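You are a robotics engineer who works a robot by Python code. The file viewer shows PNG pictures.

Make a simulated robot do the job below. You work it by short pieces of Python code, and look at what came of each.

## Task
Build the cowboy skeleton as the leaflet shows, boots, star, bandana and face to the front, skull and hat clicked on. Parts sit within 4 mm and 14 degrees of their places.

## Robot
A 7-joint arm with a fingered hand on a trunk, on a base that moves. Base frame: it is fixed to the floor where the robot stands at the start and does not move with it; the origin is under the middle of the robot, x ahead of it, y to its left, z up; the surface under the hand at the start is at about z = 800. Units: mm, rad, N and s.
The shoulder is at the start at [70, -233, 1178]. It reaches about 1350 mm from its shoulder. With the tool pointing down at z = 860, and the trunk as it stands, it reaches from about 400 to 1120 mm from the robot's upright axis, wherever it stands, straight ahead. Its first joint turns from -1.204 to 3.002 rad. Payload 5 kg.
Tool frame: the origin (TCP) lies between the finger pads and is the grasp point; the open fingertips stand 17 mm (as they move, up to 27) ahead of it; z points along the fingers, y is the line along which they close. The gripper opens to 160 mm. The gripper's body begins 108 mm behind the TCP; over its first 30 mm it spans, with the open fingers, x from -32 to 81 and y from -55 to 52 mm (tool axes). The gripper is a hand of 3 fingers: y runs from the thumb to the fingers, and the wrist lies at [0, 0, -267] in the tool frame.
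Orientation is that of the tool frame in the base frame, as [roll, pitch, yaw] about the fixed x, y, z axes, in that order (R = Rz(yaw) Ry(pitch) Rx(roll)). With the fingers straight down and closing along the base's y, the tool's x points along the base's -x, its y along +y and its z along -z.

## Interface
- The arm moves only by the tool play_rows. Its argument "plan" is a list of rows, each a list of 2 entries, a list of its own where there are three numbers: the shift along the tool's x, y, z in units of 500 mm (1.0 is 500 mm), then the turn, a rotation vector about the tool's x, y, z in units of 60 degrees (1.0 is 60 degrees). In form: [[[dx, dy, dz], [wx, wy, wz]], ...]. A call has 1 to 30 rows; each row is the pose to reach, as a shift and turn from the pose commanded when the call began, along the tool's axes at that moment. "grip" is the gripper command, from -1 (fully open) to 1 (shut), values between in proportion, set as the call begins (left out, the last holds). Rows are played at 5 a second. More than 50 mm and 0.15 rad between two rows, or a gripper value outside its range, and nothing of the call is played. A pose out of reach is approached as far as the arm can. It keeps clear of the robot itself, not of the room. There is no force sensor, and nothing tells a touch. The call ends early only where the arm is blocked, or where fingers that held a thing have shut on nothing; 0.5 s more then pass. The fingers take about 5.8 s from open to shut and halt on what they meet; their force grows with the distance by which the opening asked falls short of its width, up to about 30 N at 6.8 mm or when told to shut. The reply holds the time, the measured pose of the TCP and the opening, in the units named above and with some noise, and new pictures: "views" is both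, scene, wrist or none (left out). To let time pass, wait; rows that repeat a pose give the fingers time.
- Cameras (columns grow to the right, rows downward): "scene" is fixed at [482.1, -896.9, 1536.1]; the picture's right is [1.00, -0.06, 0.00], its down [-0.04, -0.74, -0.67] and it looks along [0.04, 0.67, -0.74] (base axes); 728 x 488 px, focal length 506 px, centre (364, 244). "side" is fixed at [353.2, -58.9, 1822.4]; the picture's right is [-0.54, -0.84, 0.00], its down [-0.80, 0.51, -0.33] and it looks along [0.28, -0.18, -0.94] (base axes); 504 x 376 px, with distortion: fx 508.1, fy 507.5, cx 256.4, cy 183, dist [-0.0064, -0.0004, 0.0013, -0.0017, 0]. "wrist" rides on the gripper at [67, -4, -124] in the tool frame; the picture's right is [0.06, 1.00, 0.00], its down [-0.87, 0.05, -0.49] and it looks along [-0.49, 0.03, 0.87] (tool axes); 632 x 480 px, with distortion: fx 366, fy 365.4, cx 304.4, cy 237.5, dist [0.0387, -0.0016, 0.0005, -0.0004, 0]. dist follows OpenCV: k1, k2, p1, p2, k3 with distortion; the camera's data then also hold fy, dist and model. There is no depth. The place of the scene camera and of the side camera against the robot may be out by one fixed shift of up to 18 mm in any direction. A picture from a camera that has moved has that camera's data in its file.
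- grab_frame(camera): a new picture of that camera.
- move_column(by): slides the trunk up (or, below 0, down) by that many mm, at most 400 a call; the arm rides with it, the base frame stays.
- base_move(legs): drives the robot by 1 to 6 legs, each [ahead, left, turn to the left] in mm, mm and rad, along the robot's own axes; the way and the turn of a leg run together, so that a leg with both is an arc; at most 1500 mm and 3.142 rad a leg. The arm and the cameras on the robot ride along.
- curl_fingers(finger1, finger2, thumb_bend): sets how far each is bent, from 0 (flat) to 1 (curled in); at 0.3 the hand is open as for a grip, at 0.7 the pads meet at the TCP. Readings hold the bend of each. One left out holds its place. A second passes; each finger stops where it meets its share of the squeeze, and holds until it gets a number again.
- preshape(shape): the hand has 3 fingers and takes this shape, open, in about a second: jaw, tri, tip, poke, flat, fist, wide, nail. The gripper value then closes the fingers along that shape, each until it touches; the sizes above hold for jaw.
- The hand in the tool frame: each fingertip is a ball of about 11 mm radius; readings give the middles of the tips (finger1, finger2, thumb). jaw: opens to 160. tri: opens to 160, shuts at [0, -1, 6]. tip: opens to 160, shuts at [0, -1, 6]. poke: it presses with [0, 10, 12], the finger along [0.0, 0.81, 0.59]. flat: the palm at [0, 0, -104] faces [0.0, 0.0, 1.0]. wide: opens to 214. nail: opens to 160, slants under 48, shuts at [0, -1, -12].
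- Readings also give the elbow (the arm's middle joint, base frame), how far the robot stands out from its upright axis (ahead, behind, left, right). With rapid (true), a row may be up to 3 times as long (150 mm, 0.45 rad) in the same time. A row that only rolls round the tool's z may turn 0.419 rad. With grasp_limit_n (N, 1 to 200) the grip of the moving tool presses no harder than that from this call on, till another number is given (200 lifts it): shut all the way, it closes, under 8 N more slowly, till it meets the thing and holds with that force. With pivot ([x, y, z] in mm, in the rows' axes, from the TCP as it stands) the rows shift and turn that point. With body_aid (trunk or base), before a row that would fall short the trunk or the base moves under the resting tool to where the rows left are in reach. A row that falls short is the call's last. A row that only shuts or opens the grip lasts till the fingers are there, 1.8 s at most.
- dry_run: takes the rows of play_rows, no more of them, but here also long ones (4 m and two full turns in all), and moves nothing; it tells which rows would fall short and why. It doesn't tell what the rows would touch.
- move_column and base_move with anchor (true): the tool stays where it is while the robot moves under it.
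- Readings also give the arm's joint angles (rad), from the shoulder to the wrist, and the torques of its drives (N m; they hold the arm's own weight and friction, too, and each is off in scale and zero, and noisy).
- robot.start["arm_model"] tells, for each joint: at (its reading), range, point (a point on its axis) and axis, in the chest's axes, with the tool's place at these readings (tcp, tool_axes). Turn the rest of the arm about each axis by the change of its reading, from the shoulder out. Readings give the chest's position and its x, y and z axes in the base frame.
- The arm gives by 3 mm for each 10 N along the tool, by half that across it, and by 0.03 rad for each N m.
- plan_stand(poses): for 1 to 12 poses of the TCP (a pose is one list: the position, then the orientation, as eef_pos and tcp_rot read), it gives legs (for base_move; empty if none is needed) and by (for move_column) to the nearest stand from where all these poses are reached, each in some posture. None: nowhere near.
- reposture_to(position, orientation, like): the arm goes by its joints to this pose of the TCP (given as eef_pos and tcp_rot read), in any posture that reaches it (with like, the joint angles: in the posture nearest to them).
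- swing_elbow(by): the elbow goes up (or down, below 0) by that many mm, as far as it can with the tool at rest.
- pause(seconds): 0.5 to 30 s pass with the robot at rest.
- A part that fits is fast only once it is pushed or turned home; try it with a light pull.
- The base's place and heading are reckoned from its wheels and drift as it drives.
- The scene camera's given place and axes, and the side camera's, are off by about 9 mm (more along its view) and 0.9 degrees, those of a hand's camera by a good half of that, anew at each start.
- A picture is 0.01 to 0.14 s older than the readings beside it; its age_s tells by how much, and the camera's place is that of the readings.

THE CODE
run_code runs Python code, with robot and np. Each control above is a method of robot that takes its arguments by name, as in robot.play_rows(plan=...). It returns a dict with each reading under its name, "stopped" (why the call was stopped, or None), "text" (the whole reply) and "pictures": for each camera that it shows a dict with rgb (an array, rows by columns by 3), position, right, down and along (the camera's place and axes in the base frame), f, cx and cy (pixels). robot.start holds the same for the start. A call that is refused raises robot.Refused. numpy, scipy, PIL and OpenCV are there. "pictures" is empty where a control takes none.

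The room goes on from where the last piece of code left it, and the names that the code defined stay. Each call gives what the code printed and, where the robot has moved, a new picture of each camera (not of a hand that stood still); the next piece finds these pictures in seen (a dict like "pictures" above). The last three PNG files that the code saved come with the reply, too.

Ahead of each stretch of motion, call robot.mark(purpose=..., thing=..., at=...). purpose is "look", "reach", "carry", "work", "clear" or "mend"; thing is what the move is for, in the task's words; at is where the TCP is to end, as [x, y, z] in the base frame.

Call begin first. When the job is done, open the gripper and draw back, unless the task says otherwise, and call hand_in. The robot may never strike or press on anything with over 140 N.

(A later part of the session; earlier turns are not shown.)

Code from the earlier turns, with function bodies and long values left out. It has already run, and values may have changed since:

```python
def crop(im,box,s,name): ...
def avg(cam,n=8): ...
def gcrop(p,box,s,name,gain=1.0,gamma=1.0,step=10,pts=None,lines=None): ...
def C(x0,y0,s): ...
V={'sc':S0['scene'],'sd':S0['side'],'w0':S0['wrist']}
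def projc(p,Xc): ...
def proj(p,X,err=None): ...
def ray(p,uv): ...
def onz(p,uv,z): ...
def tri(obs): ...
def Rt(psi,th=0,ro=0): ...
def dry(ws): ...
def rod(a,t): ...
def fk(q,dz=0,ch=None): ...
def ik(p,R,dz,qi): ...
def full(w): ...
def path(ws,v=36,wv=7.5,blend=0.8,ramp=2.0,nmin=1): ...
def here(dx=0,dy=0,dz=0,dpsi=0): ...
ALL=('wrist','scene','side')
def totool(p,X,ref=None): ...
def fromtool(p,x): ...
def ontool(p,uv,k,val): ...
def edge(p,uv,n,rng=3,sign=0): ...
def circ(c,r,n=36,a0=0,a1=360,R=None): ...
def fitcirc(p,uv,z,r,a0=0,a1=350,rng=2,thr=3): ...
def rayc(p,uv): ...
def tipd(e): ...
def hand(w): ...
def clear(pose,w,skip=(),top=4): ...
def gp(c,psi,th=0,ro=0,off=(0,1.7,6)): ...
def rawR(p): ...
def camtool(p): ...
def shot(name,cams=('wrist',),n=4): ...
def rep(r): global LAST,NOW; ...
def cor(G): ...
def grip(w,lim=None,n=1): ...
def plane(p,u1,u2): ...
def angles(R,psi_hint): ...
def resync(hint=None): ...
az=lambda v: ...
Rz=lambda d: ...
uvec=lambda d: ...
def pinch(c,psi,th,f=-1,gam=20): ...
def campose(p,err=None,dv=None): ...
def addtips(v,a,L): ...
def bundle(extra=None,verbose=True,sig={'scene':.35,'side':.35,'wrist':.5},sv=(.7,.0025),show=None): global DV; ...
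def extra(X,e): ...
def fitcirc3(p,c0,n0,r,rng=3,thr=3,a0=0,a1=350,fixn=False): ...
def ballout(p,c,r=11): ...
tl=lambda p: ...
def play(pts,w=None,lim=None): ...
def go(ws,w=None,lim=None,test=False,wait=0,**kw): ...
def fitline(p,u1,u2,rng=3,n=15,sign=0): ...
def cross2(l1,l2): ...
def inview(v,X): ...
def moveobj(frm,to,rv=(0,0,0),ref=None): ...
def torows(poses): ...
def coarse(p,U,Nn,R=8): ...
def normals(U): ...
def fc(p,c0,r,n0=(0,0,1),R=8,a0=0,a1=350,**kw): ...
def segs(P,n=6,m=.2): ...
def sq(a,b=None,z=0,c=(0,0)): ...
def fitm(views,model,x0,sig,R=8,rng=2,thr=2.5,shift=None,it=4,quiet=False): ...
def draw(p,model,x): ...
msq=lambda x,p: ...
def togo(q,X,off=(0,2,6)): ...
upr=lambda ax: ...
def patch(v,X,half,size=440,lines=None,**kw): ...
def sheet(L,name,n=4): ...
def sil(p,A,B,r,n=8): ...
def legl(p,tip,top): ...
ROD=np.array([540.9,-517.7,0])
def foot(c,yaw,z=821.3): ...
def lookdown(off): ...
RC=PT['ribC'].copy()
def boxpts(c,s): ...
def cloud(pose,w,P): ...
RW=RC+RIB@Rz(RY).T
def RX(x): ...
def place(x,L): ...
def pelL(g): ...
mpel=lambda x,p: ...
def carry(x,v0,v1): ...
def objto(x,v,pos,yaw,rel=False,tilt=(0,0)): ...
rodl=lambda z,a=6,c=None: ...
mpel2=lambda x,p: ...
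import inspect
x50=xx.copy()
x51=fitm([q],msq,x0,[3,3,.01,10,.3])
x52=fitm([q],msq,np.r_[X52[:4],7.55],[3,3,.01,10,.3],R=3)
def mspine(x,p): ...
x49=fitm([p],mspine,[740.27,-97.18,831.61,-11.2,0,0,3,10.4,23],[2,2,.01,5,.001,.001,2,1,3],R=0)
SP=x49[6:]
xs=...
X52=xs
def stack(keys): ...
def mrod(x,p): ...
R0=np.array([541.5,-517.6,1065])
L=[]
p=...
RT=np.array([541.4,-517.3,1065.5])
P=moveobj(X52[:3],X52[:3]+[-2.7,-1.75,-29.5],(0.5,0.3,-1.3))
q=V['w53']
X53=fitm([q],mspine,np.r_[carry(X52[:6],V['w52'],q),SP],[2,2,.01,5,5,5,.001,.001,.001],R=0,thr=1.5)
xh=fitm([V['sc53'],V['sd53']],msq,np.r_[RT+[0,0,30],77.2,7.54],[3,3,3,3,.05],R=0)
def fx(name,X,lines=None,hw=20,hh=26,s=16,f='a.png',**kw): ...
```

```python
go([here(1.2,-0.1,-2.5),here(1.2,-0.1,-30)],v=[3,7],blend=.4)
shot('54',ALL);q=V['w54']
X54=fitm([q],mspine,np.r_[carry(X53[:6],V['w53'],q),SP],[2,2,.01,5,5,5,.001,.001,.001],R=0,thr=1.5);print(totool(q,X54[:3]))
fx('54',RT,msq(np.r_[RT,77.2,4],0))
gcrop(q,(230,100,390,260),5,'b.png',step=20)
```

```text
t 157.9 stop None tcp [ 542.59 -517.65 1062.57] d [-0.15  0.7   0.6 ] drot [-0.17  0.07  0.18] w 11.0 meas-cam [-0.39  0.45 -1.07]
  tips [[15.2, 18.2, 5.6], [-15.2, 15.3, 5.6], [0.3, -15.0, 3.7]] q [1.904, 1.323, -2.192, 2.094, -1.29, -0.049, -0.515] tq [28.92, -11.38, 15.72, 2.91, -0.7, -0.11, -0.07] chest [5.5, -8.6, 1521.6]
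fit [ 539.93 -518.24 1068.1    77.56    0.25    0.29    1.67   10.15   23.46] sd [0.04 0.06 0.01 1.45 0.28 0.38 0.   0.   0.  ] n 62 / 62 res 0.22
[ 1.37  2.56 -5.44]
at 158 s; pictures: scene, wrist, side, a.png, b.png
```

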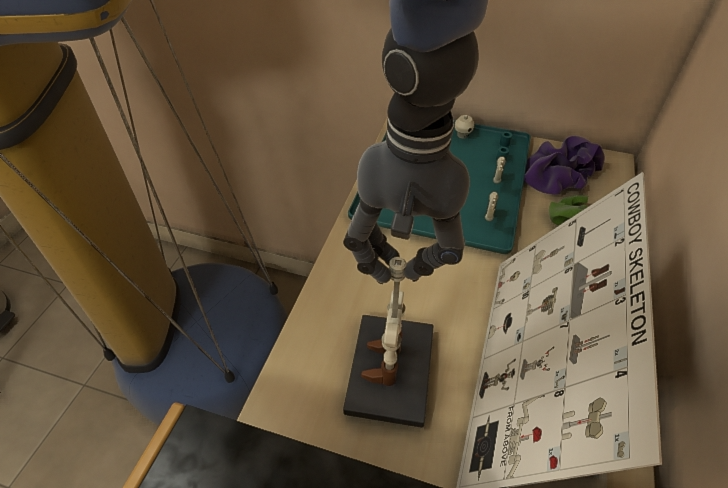

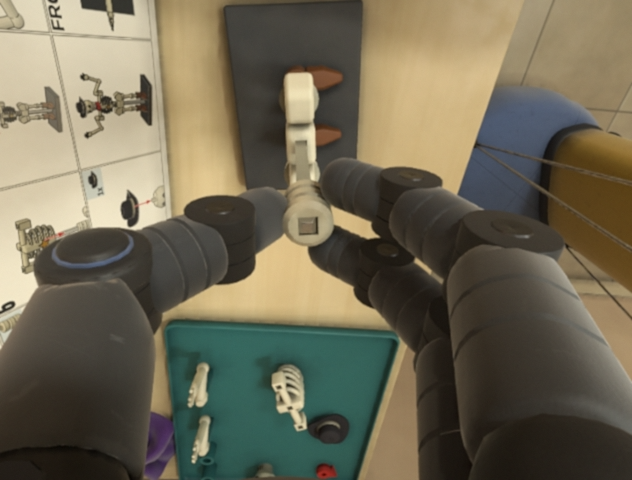

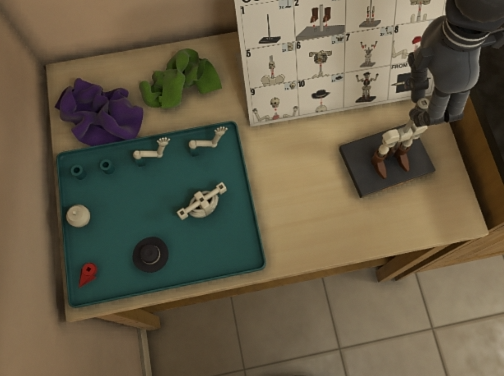

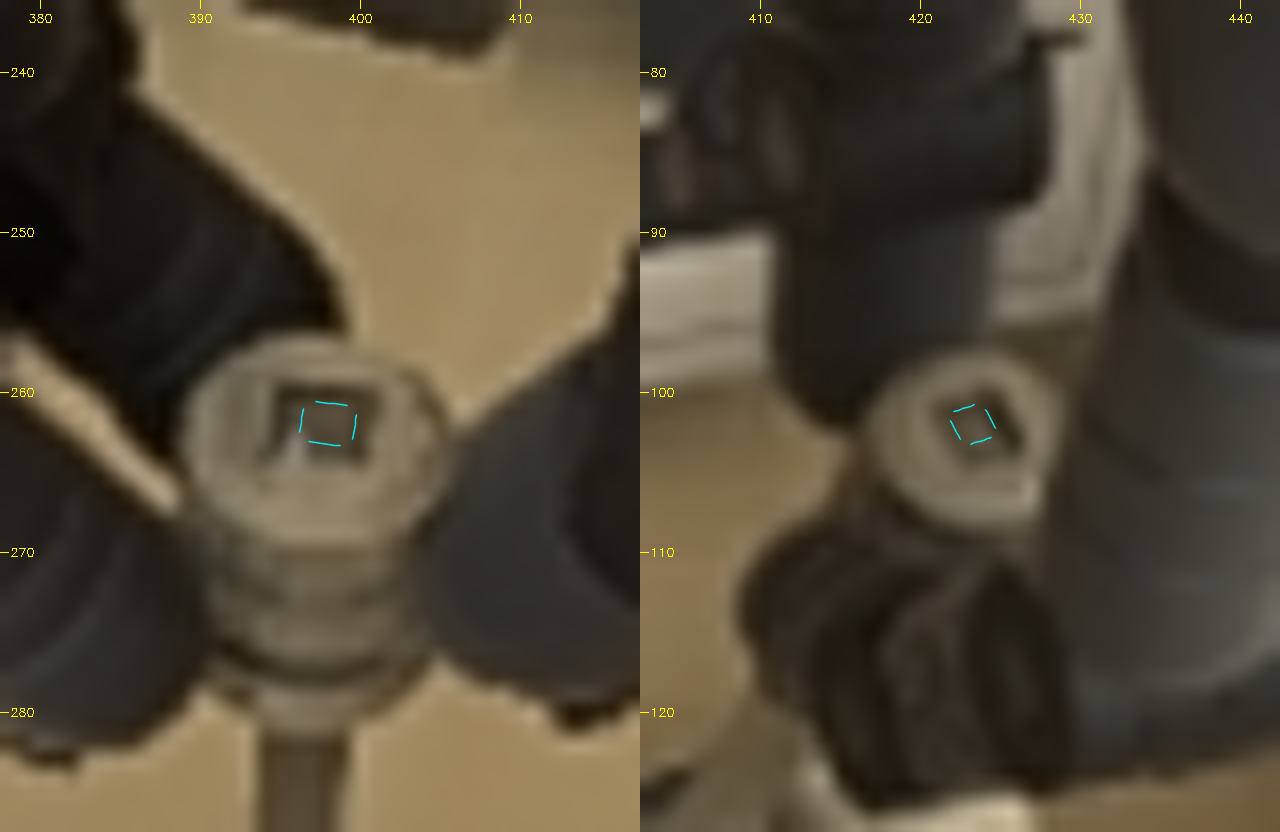

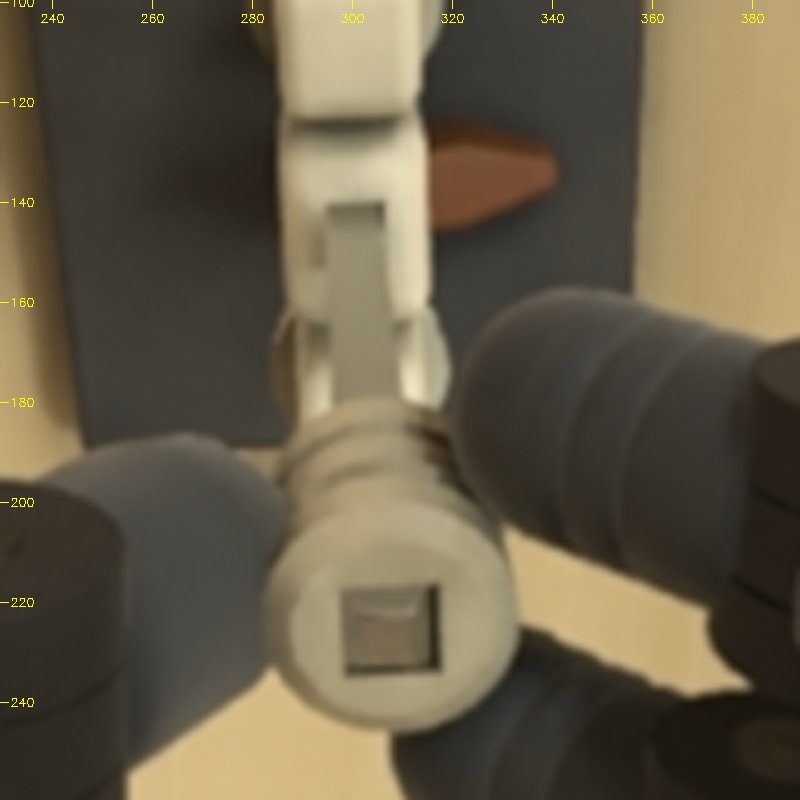

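```python
go([here(0,0,-80.5)],v=14)
shot('55',ALL);q=V['w55']
X55=fitm([q],mspine,np.r_[carry(X54[:6],V['w54'],q),SP],[2,2,.01,5,5,5,.001,.001,.001],R=0,thr=1.5);print(totool(q,X55[:3]))
gcrop(q,(200,100,420,300),4,'b.png',step=20)
vs=[k for k in V if k[0]=='w' and inview(V[k],RC)] if False else None
```

```text
t 160.0 stop None tcp [ 543.66 -517.52  982.3 ] d [0.92 0.83 0.82] drot [-0.26 -0.04  0.23] w 10.9 meas-cam [ 0.34 -0.48 -0.3 ]
  tips [[15.2, 18.2, 5.6], [-14.7, 13.7, 6.1], [0.3, -15.0, 3.7]] q [1.735, 1.29, -2.176, 2.033, -1.166, -0.126, -0.553] tq [30.62, -5.33, 16.42, 3.28, -0.11, -0.04, -0.1] chest [3.7, -9.4, 1516.1]
fit [ 540.54 -518.34  987.82   76.73    0.62   -0.85    1.67   10.15   23.46] sd [0.05 0.07 0.01 1.74 0.26 0.38 0.   0.   0.  ] n 52 / 62 res 0.25
[ 1.74  2.91 -5.43]
at 160 s; pictures: scene, wrist, side, b.png
```

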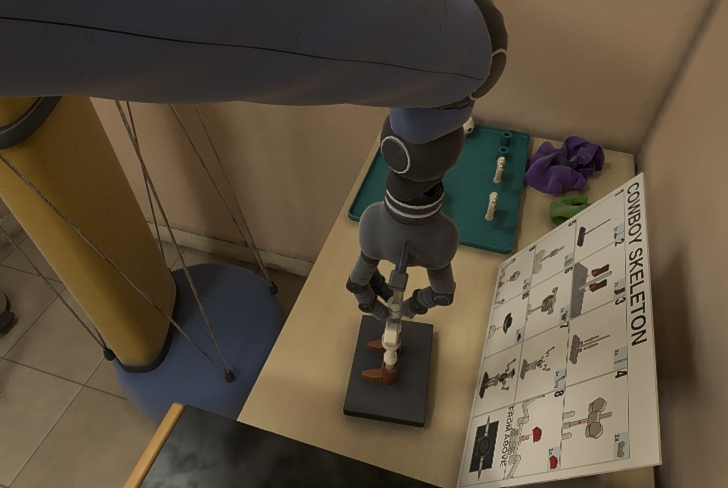

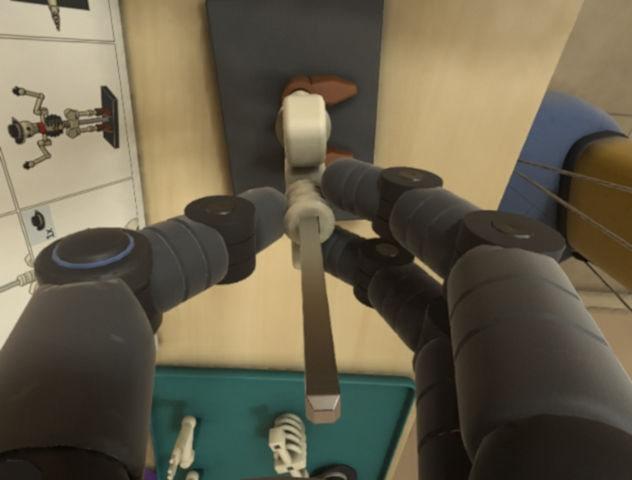

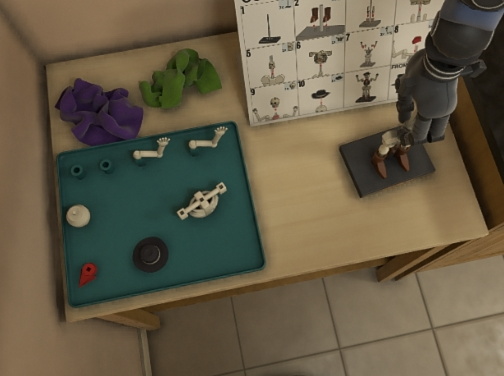

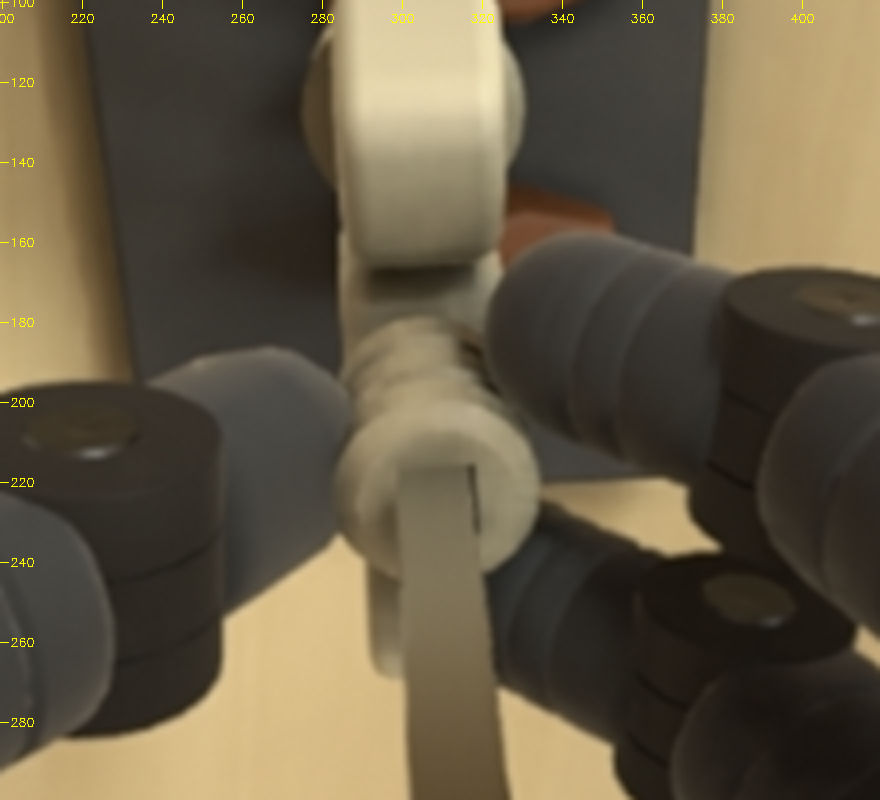

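```python
def best(X,n=12,m=25):
    o=[]
    for k,p in V.items():
        if k[0]!='w':continue
        c,Rc=campose(p);d=np.array(X)-c;u=proj(p,X)
        dt=p['Rm'].T@d
        if dt@[-.49,.03,.87]>0.6*np.linalg.norm(d) and m<u[0]<632-m and m<u[1]<480-m:o.append((round(np.linalg.norm(d)),k,u.round().tolist()))
    return sorted(o)[:n]
B=best(RC-[0,0,15],20);print(B)
sheet([patch(b[1],RC-[0,0,15],62,380) for b in B[:16]],'a.png')
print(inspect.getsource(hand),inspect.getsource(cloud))
```

```text
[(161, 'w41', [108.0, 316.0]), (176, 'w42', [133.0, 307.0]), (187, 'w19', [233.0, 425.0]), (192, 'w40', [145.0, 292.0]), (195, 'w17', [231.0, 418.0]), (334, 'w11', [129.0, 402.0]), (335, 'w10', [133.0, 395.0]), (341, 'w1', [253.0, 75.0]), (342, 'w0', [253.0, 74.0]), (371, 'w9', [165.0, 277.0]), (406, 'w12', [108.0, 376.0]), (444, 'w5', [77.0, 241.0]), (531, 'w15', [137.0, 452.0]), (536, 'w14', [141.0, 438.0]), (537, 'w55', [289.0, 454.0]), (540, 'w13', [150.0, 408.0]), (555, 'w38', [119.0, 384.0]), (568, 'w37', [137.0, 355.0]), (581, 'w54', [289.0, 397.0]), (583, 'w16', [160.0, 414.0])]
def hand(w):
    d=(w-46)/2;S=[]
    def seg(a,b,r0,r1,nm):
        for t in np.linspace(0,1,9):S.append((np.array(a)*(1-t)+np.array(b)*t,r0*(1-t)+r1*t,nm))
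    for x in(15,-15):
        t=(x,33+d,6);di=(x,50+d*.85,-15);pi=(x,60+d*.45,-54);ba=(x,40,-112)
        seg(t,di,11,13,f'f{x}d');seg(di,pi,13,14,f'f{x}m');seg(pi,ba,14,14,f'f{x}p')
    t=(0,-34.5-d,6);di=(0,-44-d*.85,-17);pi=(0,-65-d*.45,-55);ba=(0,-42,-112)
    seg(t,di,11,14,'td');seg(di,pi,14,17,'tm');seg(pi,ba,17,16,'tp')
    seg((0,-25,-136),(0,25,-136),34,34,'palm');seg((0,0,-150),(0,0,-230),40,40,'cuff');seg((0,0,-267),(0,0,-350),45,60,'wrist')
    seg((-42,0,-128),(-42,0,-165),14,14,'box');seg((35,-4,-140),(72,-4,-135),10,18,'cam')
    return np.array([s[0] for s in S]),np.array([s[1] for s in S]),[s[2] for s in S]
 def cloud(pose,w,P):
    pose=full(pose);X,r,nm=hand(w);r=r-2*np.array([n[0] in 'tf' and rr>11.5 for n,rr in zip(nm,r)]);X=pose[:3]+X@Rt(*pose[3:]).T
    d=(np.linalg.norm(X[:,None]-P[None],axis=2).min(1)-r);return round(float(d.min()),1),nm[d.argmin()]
at 160 s; pictures: a.png
```

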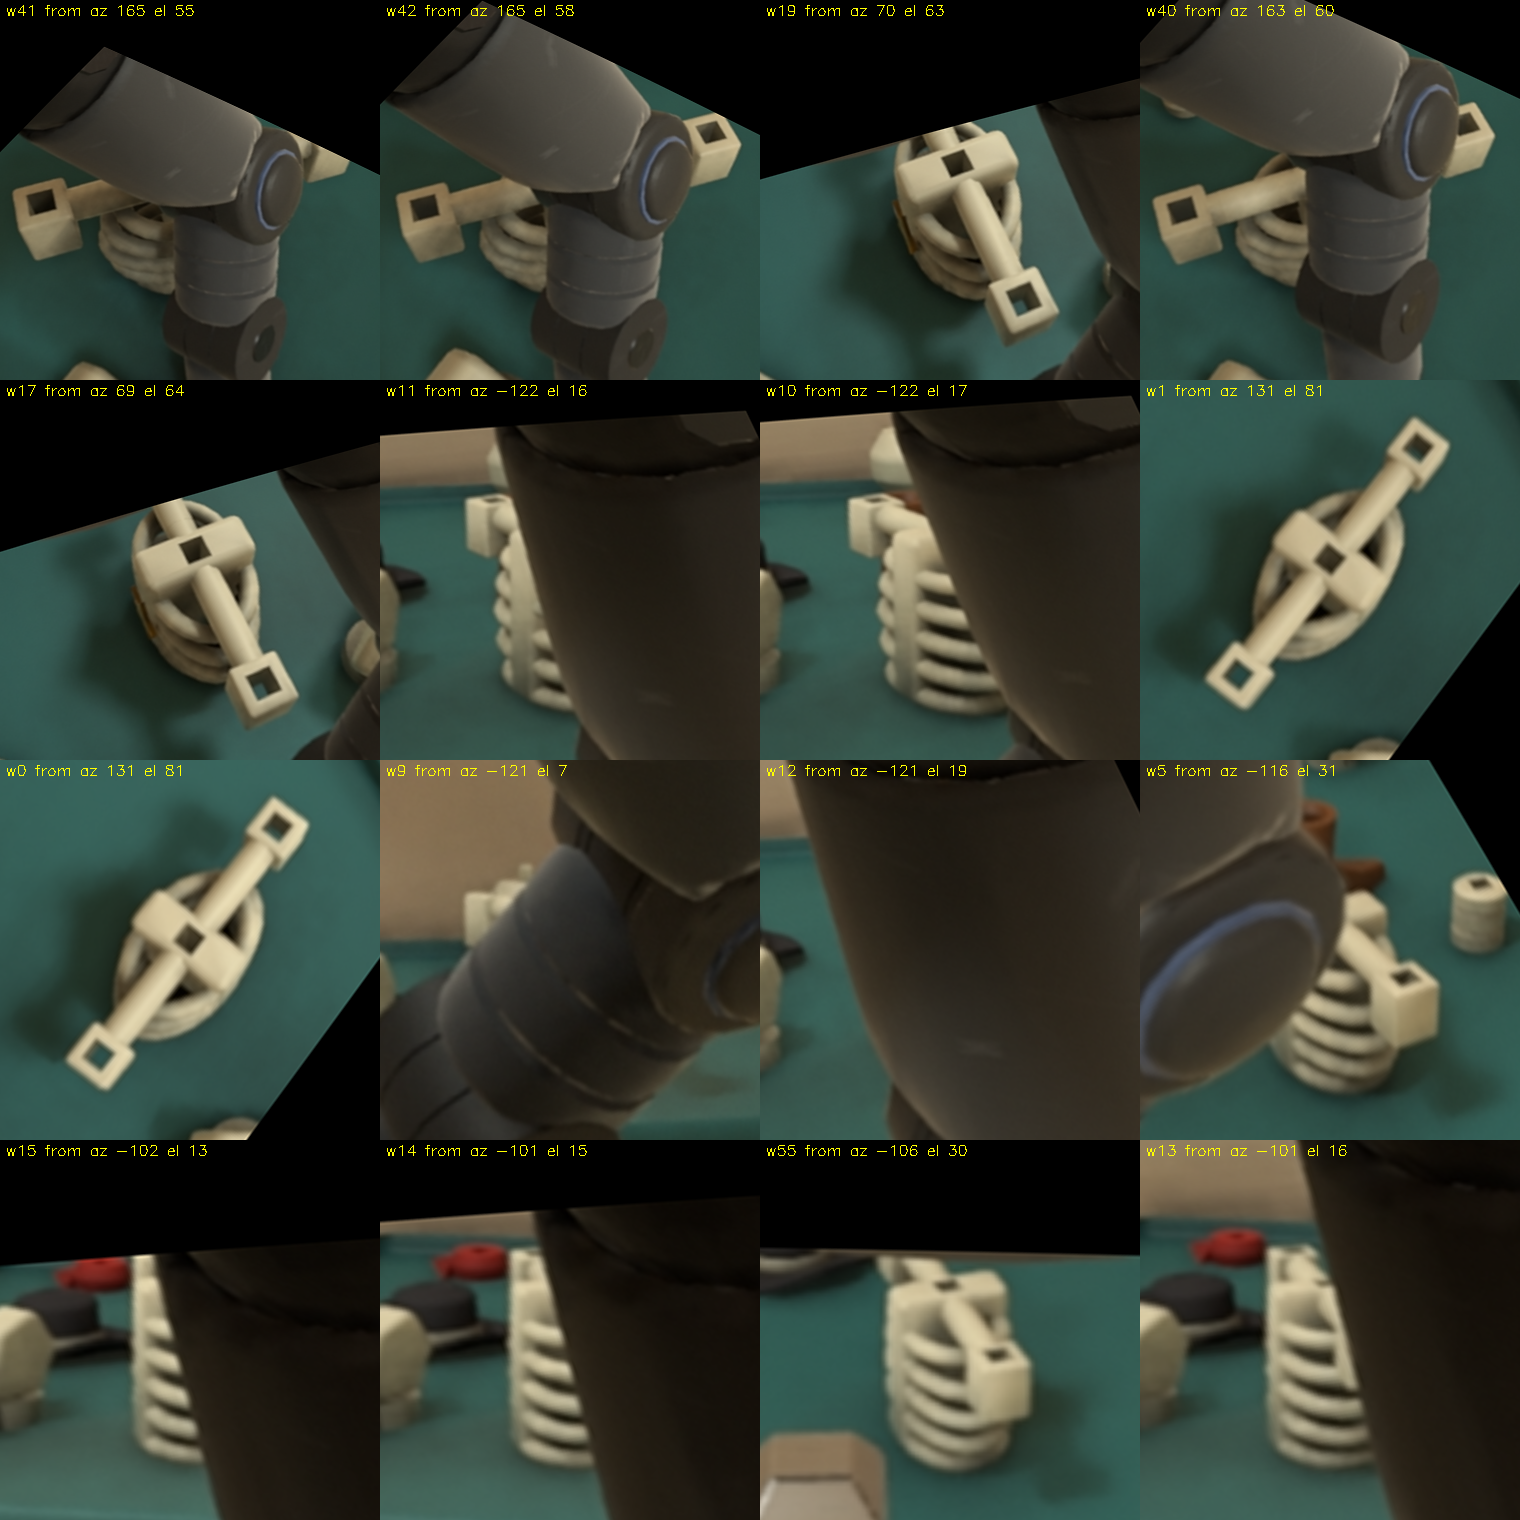

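```python
G=gp(RC-[0,0,6.3],93.2,0,-2,(0.3,0.3,5));Hh=G+[0,0,32,0,0,0]
u=uvec(73) if len(uvec(73))==3 else np.r_[uvec(73),0]
w1=here(*(u*8+[0,0,30]));w2=here(*(u*75+[0,0,60]),-8)
ws=[w1,w2,np.r_[645,-190,960,110,0,-2],Hh]
pts=go(ws,test=True,v=[14,25,36,30],wv=8.2)
for i,p in enumerate(pts):
    if i<10 or i%3==0:print(p.round(),clear(p,min(48,20+5*i),top=2),cloud(p,48,RW))
```

```text
27 rows: every row is in reach
[ 543. -518.  985.  251.    0.   -2.] [(7.6, 'rod', 'td'), (35.0, 'legP', 'f-15d')] (342.1, 'f-15d')
[ 544. -515.  995.  251.    0.   -2.] [(8.4, 'rod', 'f15d'), (44.8, 'legP', 'f-15d')] (343.1, 'f-15d')
[ 545. -510. 1008.  251.    0.   -2.] [(9.0, 'rod', 'f15d'), (57.6, 'legP', 'f-15d')] (343.1, 'f-15d')
[ 550. -495. 1019.  249.    0.   -2.] [(13.5, 'rod', 'f15d'), (70.0, 'legP', 'td')] (332.8, 'f-15d')
[ 556. -474. 1029.  247.    0.   -2.] [(30.2, 'rod', 'f15d'), (80.1, 'legP', 'f15d')] (316.9, 'f-15d')
[ 563. -453. 1037.  244.    0.   -2.] [(51.6, 'rod', 'f15d'), (93.9, 'legP', 'f15d')] (301.6, 'f-15d')
[ 568. -436. 1038.  238.    0.   -2.] [(68.6, 'rod', 'td'), (101.2, 'legP', 'td')] (284.0, 'f-15d')
[ 573. -420. 1033.  230.    0.   -2.] [(76.4, 'rod', 'tm'), (102.5, 'legP', 'td')] (265.0, 'f-15d')
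[ 578. -405. 1028.  222.    0.   -2.] [(81.9, 'rod', 'tm'), (104.8, 'legP', 'td')] (246.4, 'f-15d')
[ 583. -390. 1023.  214.    0.   -2.] [(85.9, 'rod', 'tm'), (108.5, 'legP', 'td')] (228.6, 'f-15d')
[ 597. -344. 1009.  190.    0.   -2.] [(105.5, 'rod', 'tm'), (128.6, 'legP', 'td')] (180.0, 'f-15d')
[ 611. -298.  994.  166.    0.   -2.] [(117.9, 'handA', 'f-15d'), (139.8, 'rib', 'f-15d')] (140.5, 'f-15d')
[ 626. -251.  980.  142.    0.   -2.] [(85.8, 'handA', 'f-15d'), (104.9, 'rib', 'f15d')] (106.8, 'f15d')
[ 640. -205.  965.  118.    0.   -2.] [(68.3, 'handA', 'f-15d'), (83.0, 'rib', 'f15d')] (87.9, 'f15d')
[ 653. -154.  914.   99.    0.   -2.] [(38.7, 'rib', 'f15d'), (62.8, 'handA', 'f-15d')] (38.5, 'f15d')
at 160 s; pictures: scene, wrist, side
```

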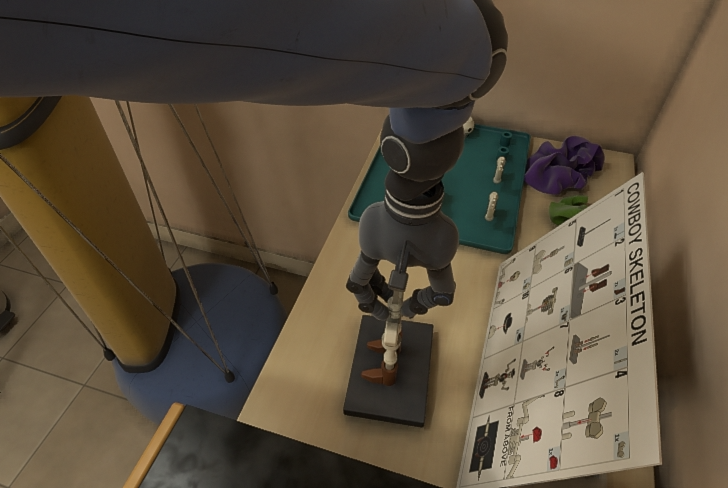

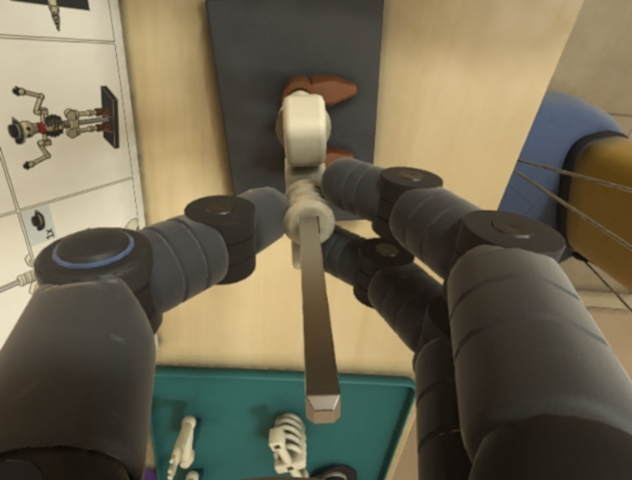

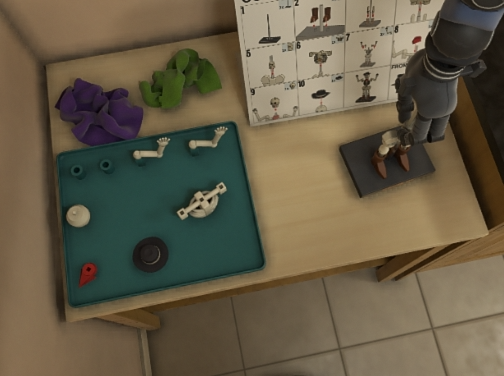

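```python
robot.mark(purpose='clear',thing='spine piece',at=[float(a) for a in w2[:3]])
go([w1,w2],w=48,wait=2,v=[14,28])
shot('56',ALL)
robot.mark(purpose='reach',thing='ribcage',at=[float(a) for a in G[:3]])
go(ws[2:],v=[36,30],wv=8.2)
shot('57',ALL);q=V['w57']
xs=fitm([V['sc57'],V['sd57']],lambda x,p:[circ(x[:3]-[0,0,1.67],10.15,30)],np.r_[540.9,-517.5,981],[1,1,3],R=0)
fx('57',np.r_[ROD[:2],975],[circ(xs-[0,0,1.67],10.15,30)],s=12)
gcrop(V['w56'],(200,0,420,200),4,'b.png',step=20)
def mrib(x,p): return place(x,sq(x[6])+sq(x[6],c=(0,x[7]),z=x[8])+sq(x[6],c=(0,-x[7]),z=x[8]))
X57=fitm([q],mrib,np.r_[RC,3.2,0,0,7.54,46,0],[3,3,2,3,.001,.001,.2,.001,2])
gcrop(q,(180,60,440,320),4,'c.png',step=20,lines=draw(q,mrib,X57))
```

```text
t 163.3 stop None tcp [ 565.87 -446.58 1043.21] d [1.2  0.04 1.74] drot [-0.11  0.13 -0.09] w 48.4 meas-cam [ 0.13 -1.12  0.19]
  tips [[14.9, 34.8, 6.9], [-15.6, 35.2, 5.1], [-0.7, -36.3, 5.0]] q [1.74, 1.203, -2.056, 2.107, -1.265, -0.077, -0.236] tq [34.41, -5.6, 16.43, 2.77, -0.18, 0.03, -0.04] chest [4.0, -8.0, 1519.4]
t 168.0 stop None tcp [ 657.13 -138.51  891.55] d [ 0.28 -2.25 -0.2 ] drot [-0.37  0.45  0.07] w 48.4 meas-cam [0.87 0.91 0.15]
  tips [[14.9, 34.8, 6.9], [-15.6, 35.2, 5.1], [-0.7, -36.3, 5.0]] q [1.367, 0.592, -1.881, 1.848, -1.197, -0.311, 2.744] tq [51.36, 3.72, 17.17, 5.96, -0.04, -0.19, -0.09] chest [6.4, -5.9, 1520.7]
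fit [ 541.47 -516.55  979.52] sd [0.17 0.19 0.29] n 58 / 60 res 0.22
fit [ 654.39 -138.95  860.33    3.37    0.      0.      7.38   46.      0.16] sd [0.03 0.06 0.23 0.05 0.   0.   0.05 0.   0.22] n 72 / 72 res 0.14
at 168 s; pictures: scene, wrist, side, a.png, b.png, c.png
```

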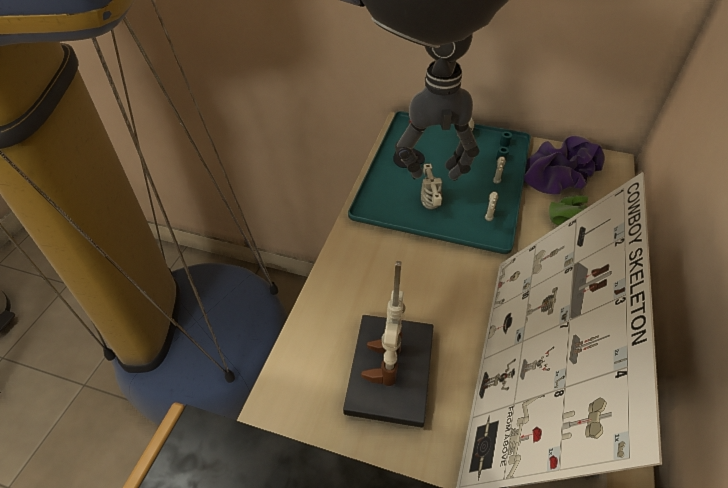

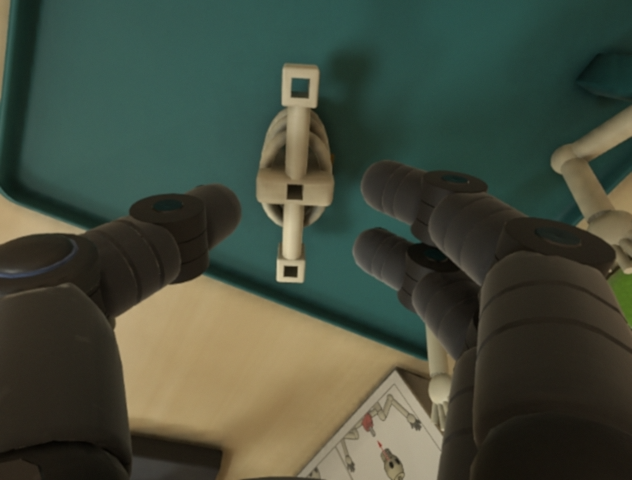

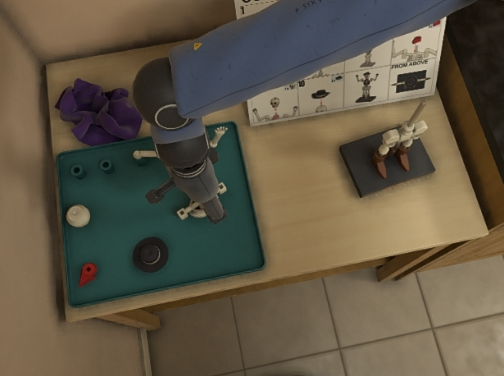

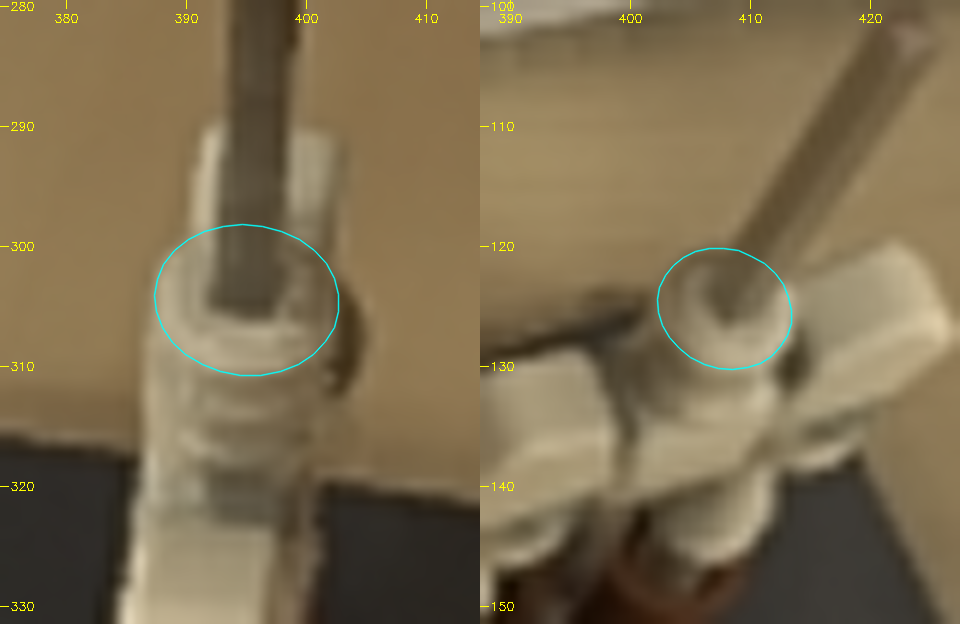

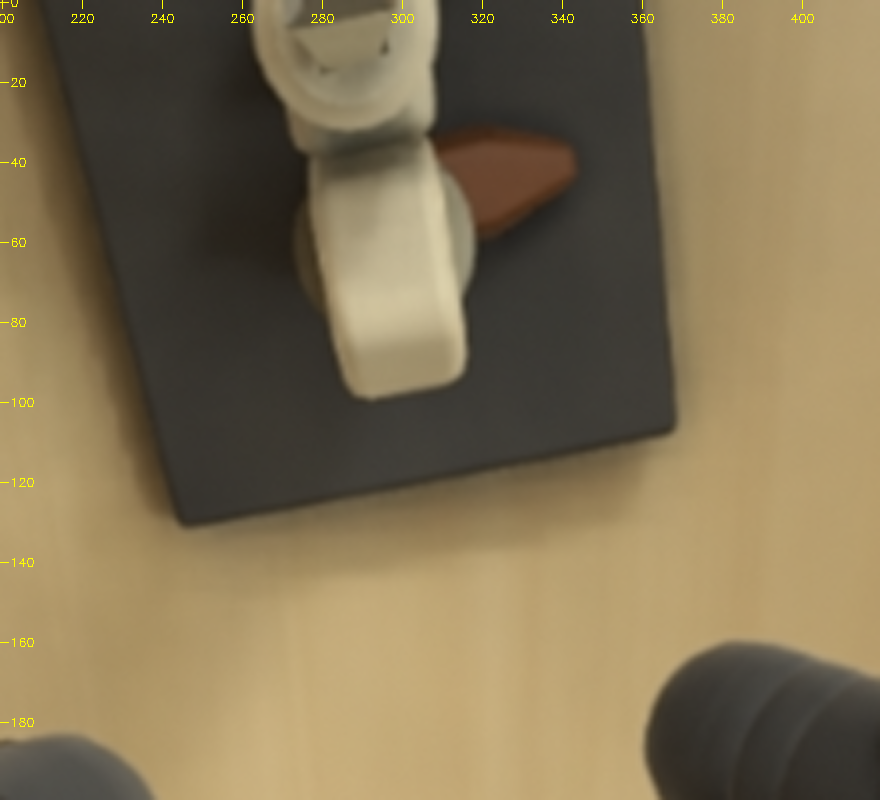

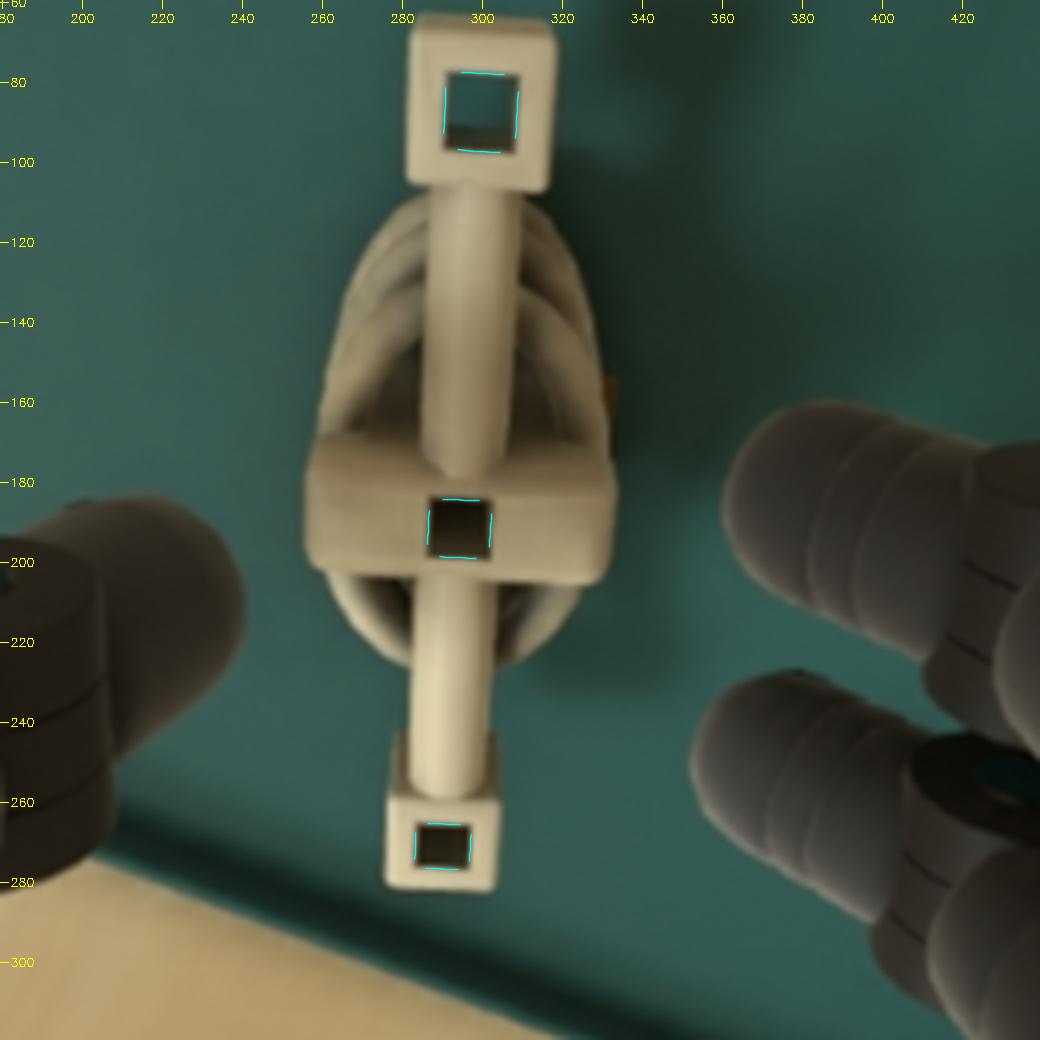

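```python
d=togo(q,X57[:3]-[0,0,6.8],(-0.2,1.0,5.3));print(d)
tgt=here(*d,0.1)
go([tgt],v=14)
shot('58');q=V['w58']
RP=X57[6:]
def frib(k,x0,st=.001): return fitm([V[k]],mrib,np.r_[x0[:6],RP],[3,3,2,5,st,st,.001,.001,.001])
X58=frib('w58',X57);print(totool(q,X58[:3]))
```

```text
[ -3.89  -0.27 -32.75]
t 169.2 stop None tcp [ 651.64 -136.27  859.21] d [-1.32  0.26  0.21] drot [-0.17 -0.01 -0.01] w 48.4 meas-cam [ 2.66  0.77 -0.01]
  tips [[14.9, 34.8, 6.9], [-15.6, 35.2, 5.1], [-0.7, -36.3, 5.0]] q [1.328, 0.585, -1.904, 1.822, -1.15, -0.349, 2.716] tq [50.5, 3.8, 16.89, 6.4, 0.04, -0.24, -0.06] chest [6.7, -4.9, 1520.2]
fit [ 653.9  -137.28  860.16    3.27    0.      0.      7.38   46.      0.16] sd [0.03 0.06 0.12 0.05 0.   0.   0.   0.   0.  ] n 72 / 72 res 0.18
[-1.14  2.23 -0.87]
at 169 s; pictures: scene, wrist, side
```

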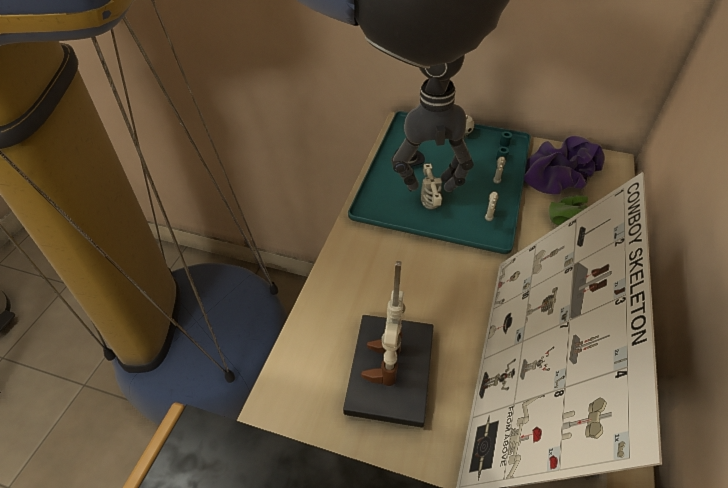

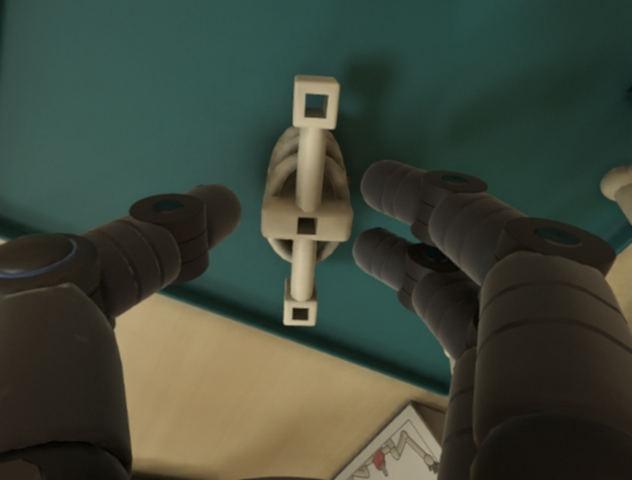

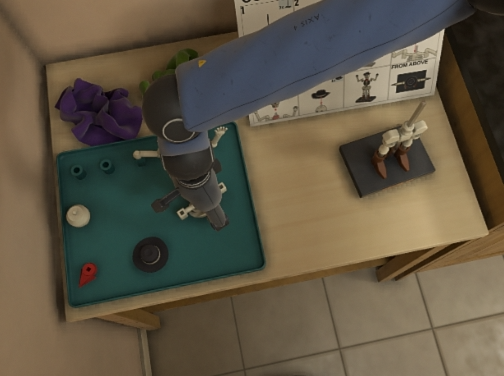

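```python
play([here(0.4,-1.0,0.2)]*5,w=25,lim=4)
shot('59',ALL);q=V['w59']
X59=frib('w59',X58);print(totool(q,X59[:3]))
sheet([gcrop(V[k],(200,60,420,340),3,None,step=20) for k in ['w58','w59']],'a.png')
```

```text
t 170.4 stop None tcp [ 653.03 -137.45  859.45] d [-0.33  0.09  0.25] drot [-0.11 -0.04  0.01] w 33.2 meas-cam [-0.13 -0.95 -0.25]
  tips [[14.6, 25.0, 6.2], [-15.2, 25.5, 6.1], [0.1, -27.7, 3.7]] q [1.328, 0.586, -1.904, 1.822, -1.148, -0.349, 2.714] tq [50.84, 3.41, 16.82, 6.05, -0.08, -0.11, -0.05] chest [6.6, -4.9, 1520.2]
fit [ 653.52 -138.24  860.66    4.39    0.      0.      7.38   46.      0.16] sd [0.03 0.06 0.12 0.05 0.   0.   0.   0.   0.  ] n 72 / 72 res 0.21
[-0.83  0.49 -1.19]
at 170 s; pictures: scene, wrist, side, a.png
```

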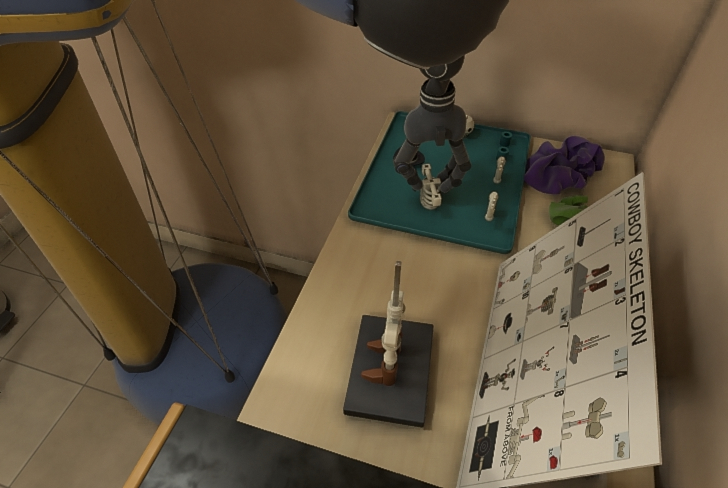

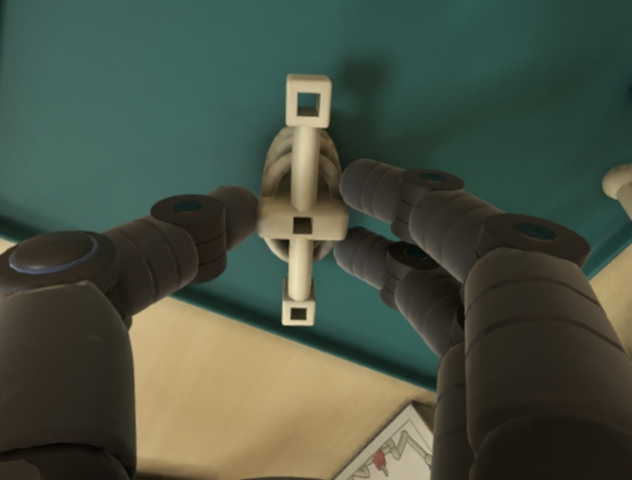

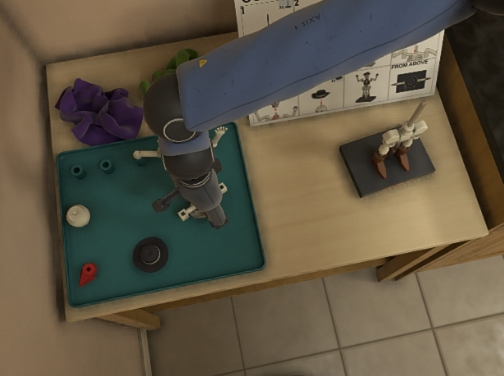

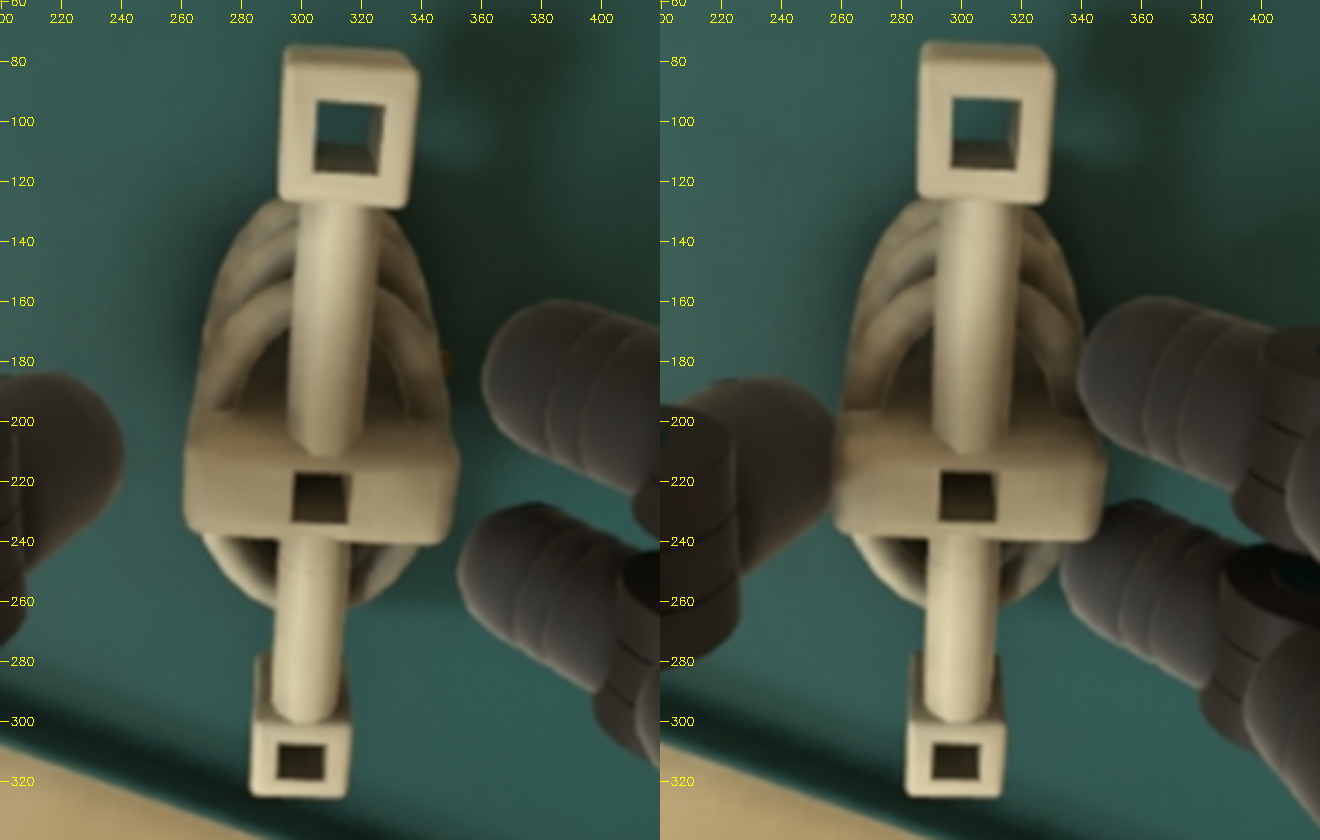

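```python
grip(25,4)
shot('60');q=V['w60']
X60=frib('w60',X59,3);print(totool(q,X60[:3]))
sheet([gcrop(V[k],(200,60,420,340),3,None,step=20,gamma=.7) for k in ['w59','w60']],'a.png')
```

```text
t 170.7 stop None tcp [ 653.05 -137.47  859.56] d [-0.3   0.06  0.36] drot [-0.12 -0.05  0.01] w 33.2 meas-cam [-0.05 -0.93 -0.36]
  tips [[14.6, 25.0, 6.2], [-15.2, 25.5, 6.1], [0.1, -27.7, 3.7]] q [1.328, 0.586, -1.904, 1.822, -1.148, -0.349, 2.714] tq [51.08, 3.04, 16.6, 6.12, -0.11, -0.13, -0.03] chest [6.6, -4.9, 1520.2]
fit [ 653.55 -138.09  861.23    4.44    0.63   -0.2     7.38   46.      0.16] sd [0.04 0.1  0.28 0.05 0.27 1.87 0.   0.   0.  ] n 72 / 72 res 0.18
[-0.66  0.52 -1.65]
at 171 s; pictures: scene, wrist, side, a.png
```

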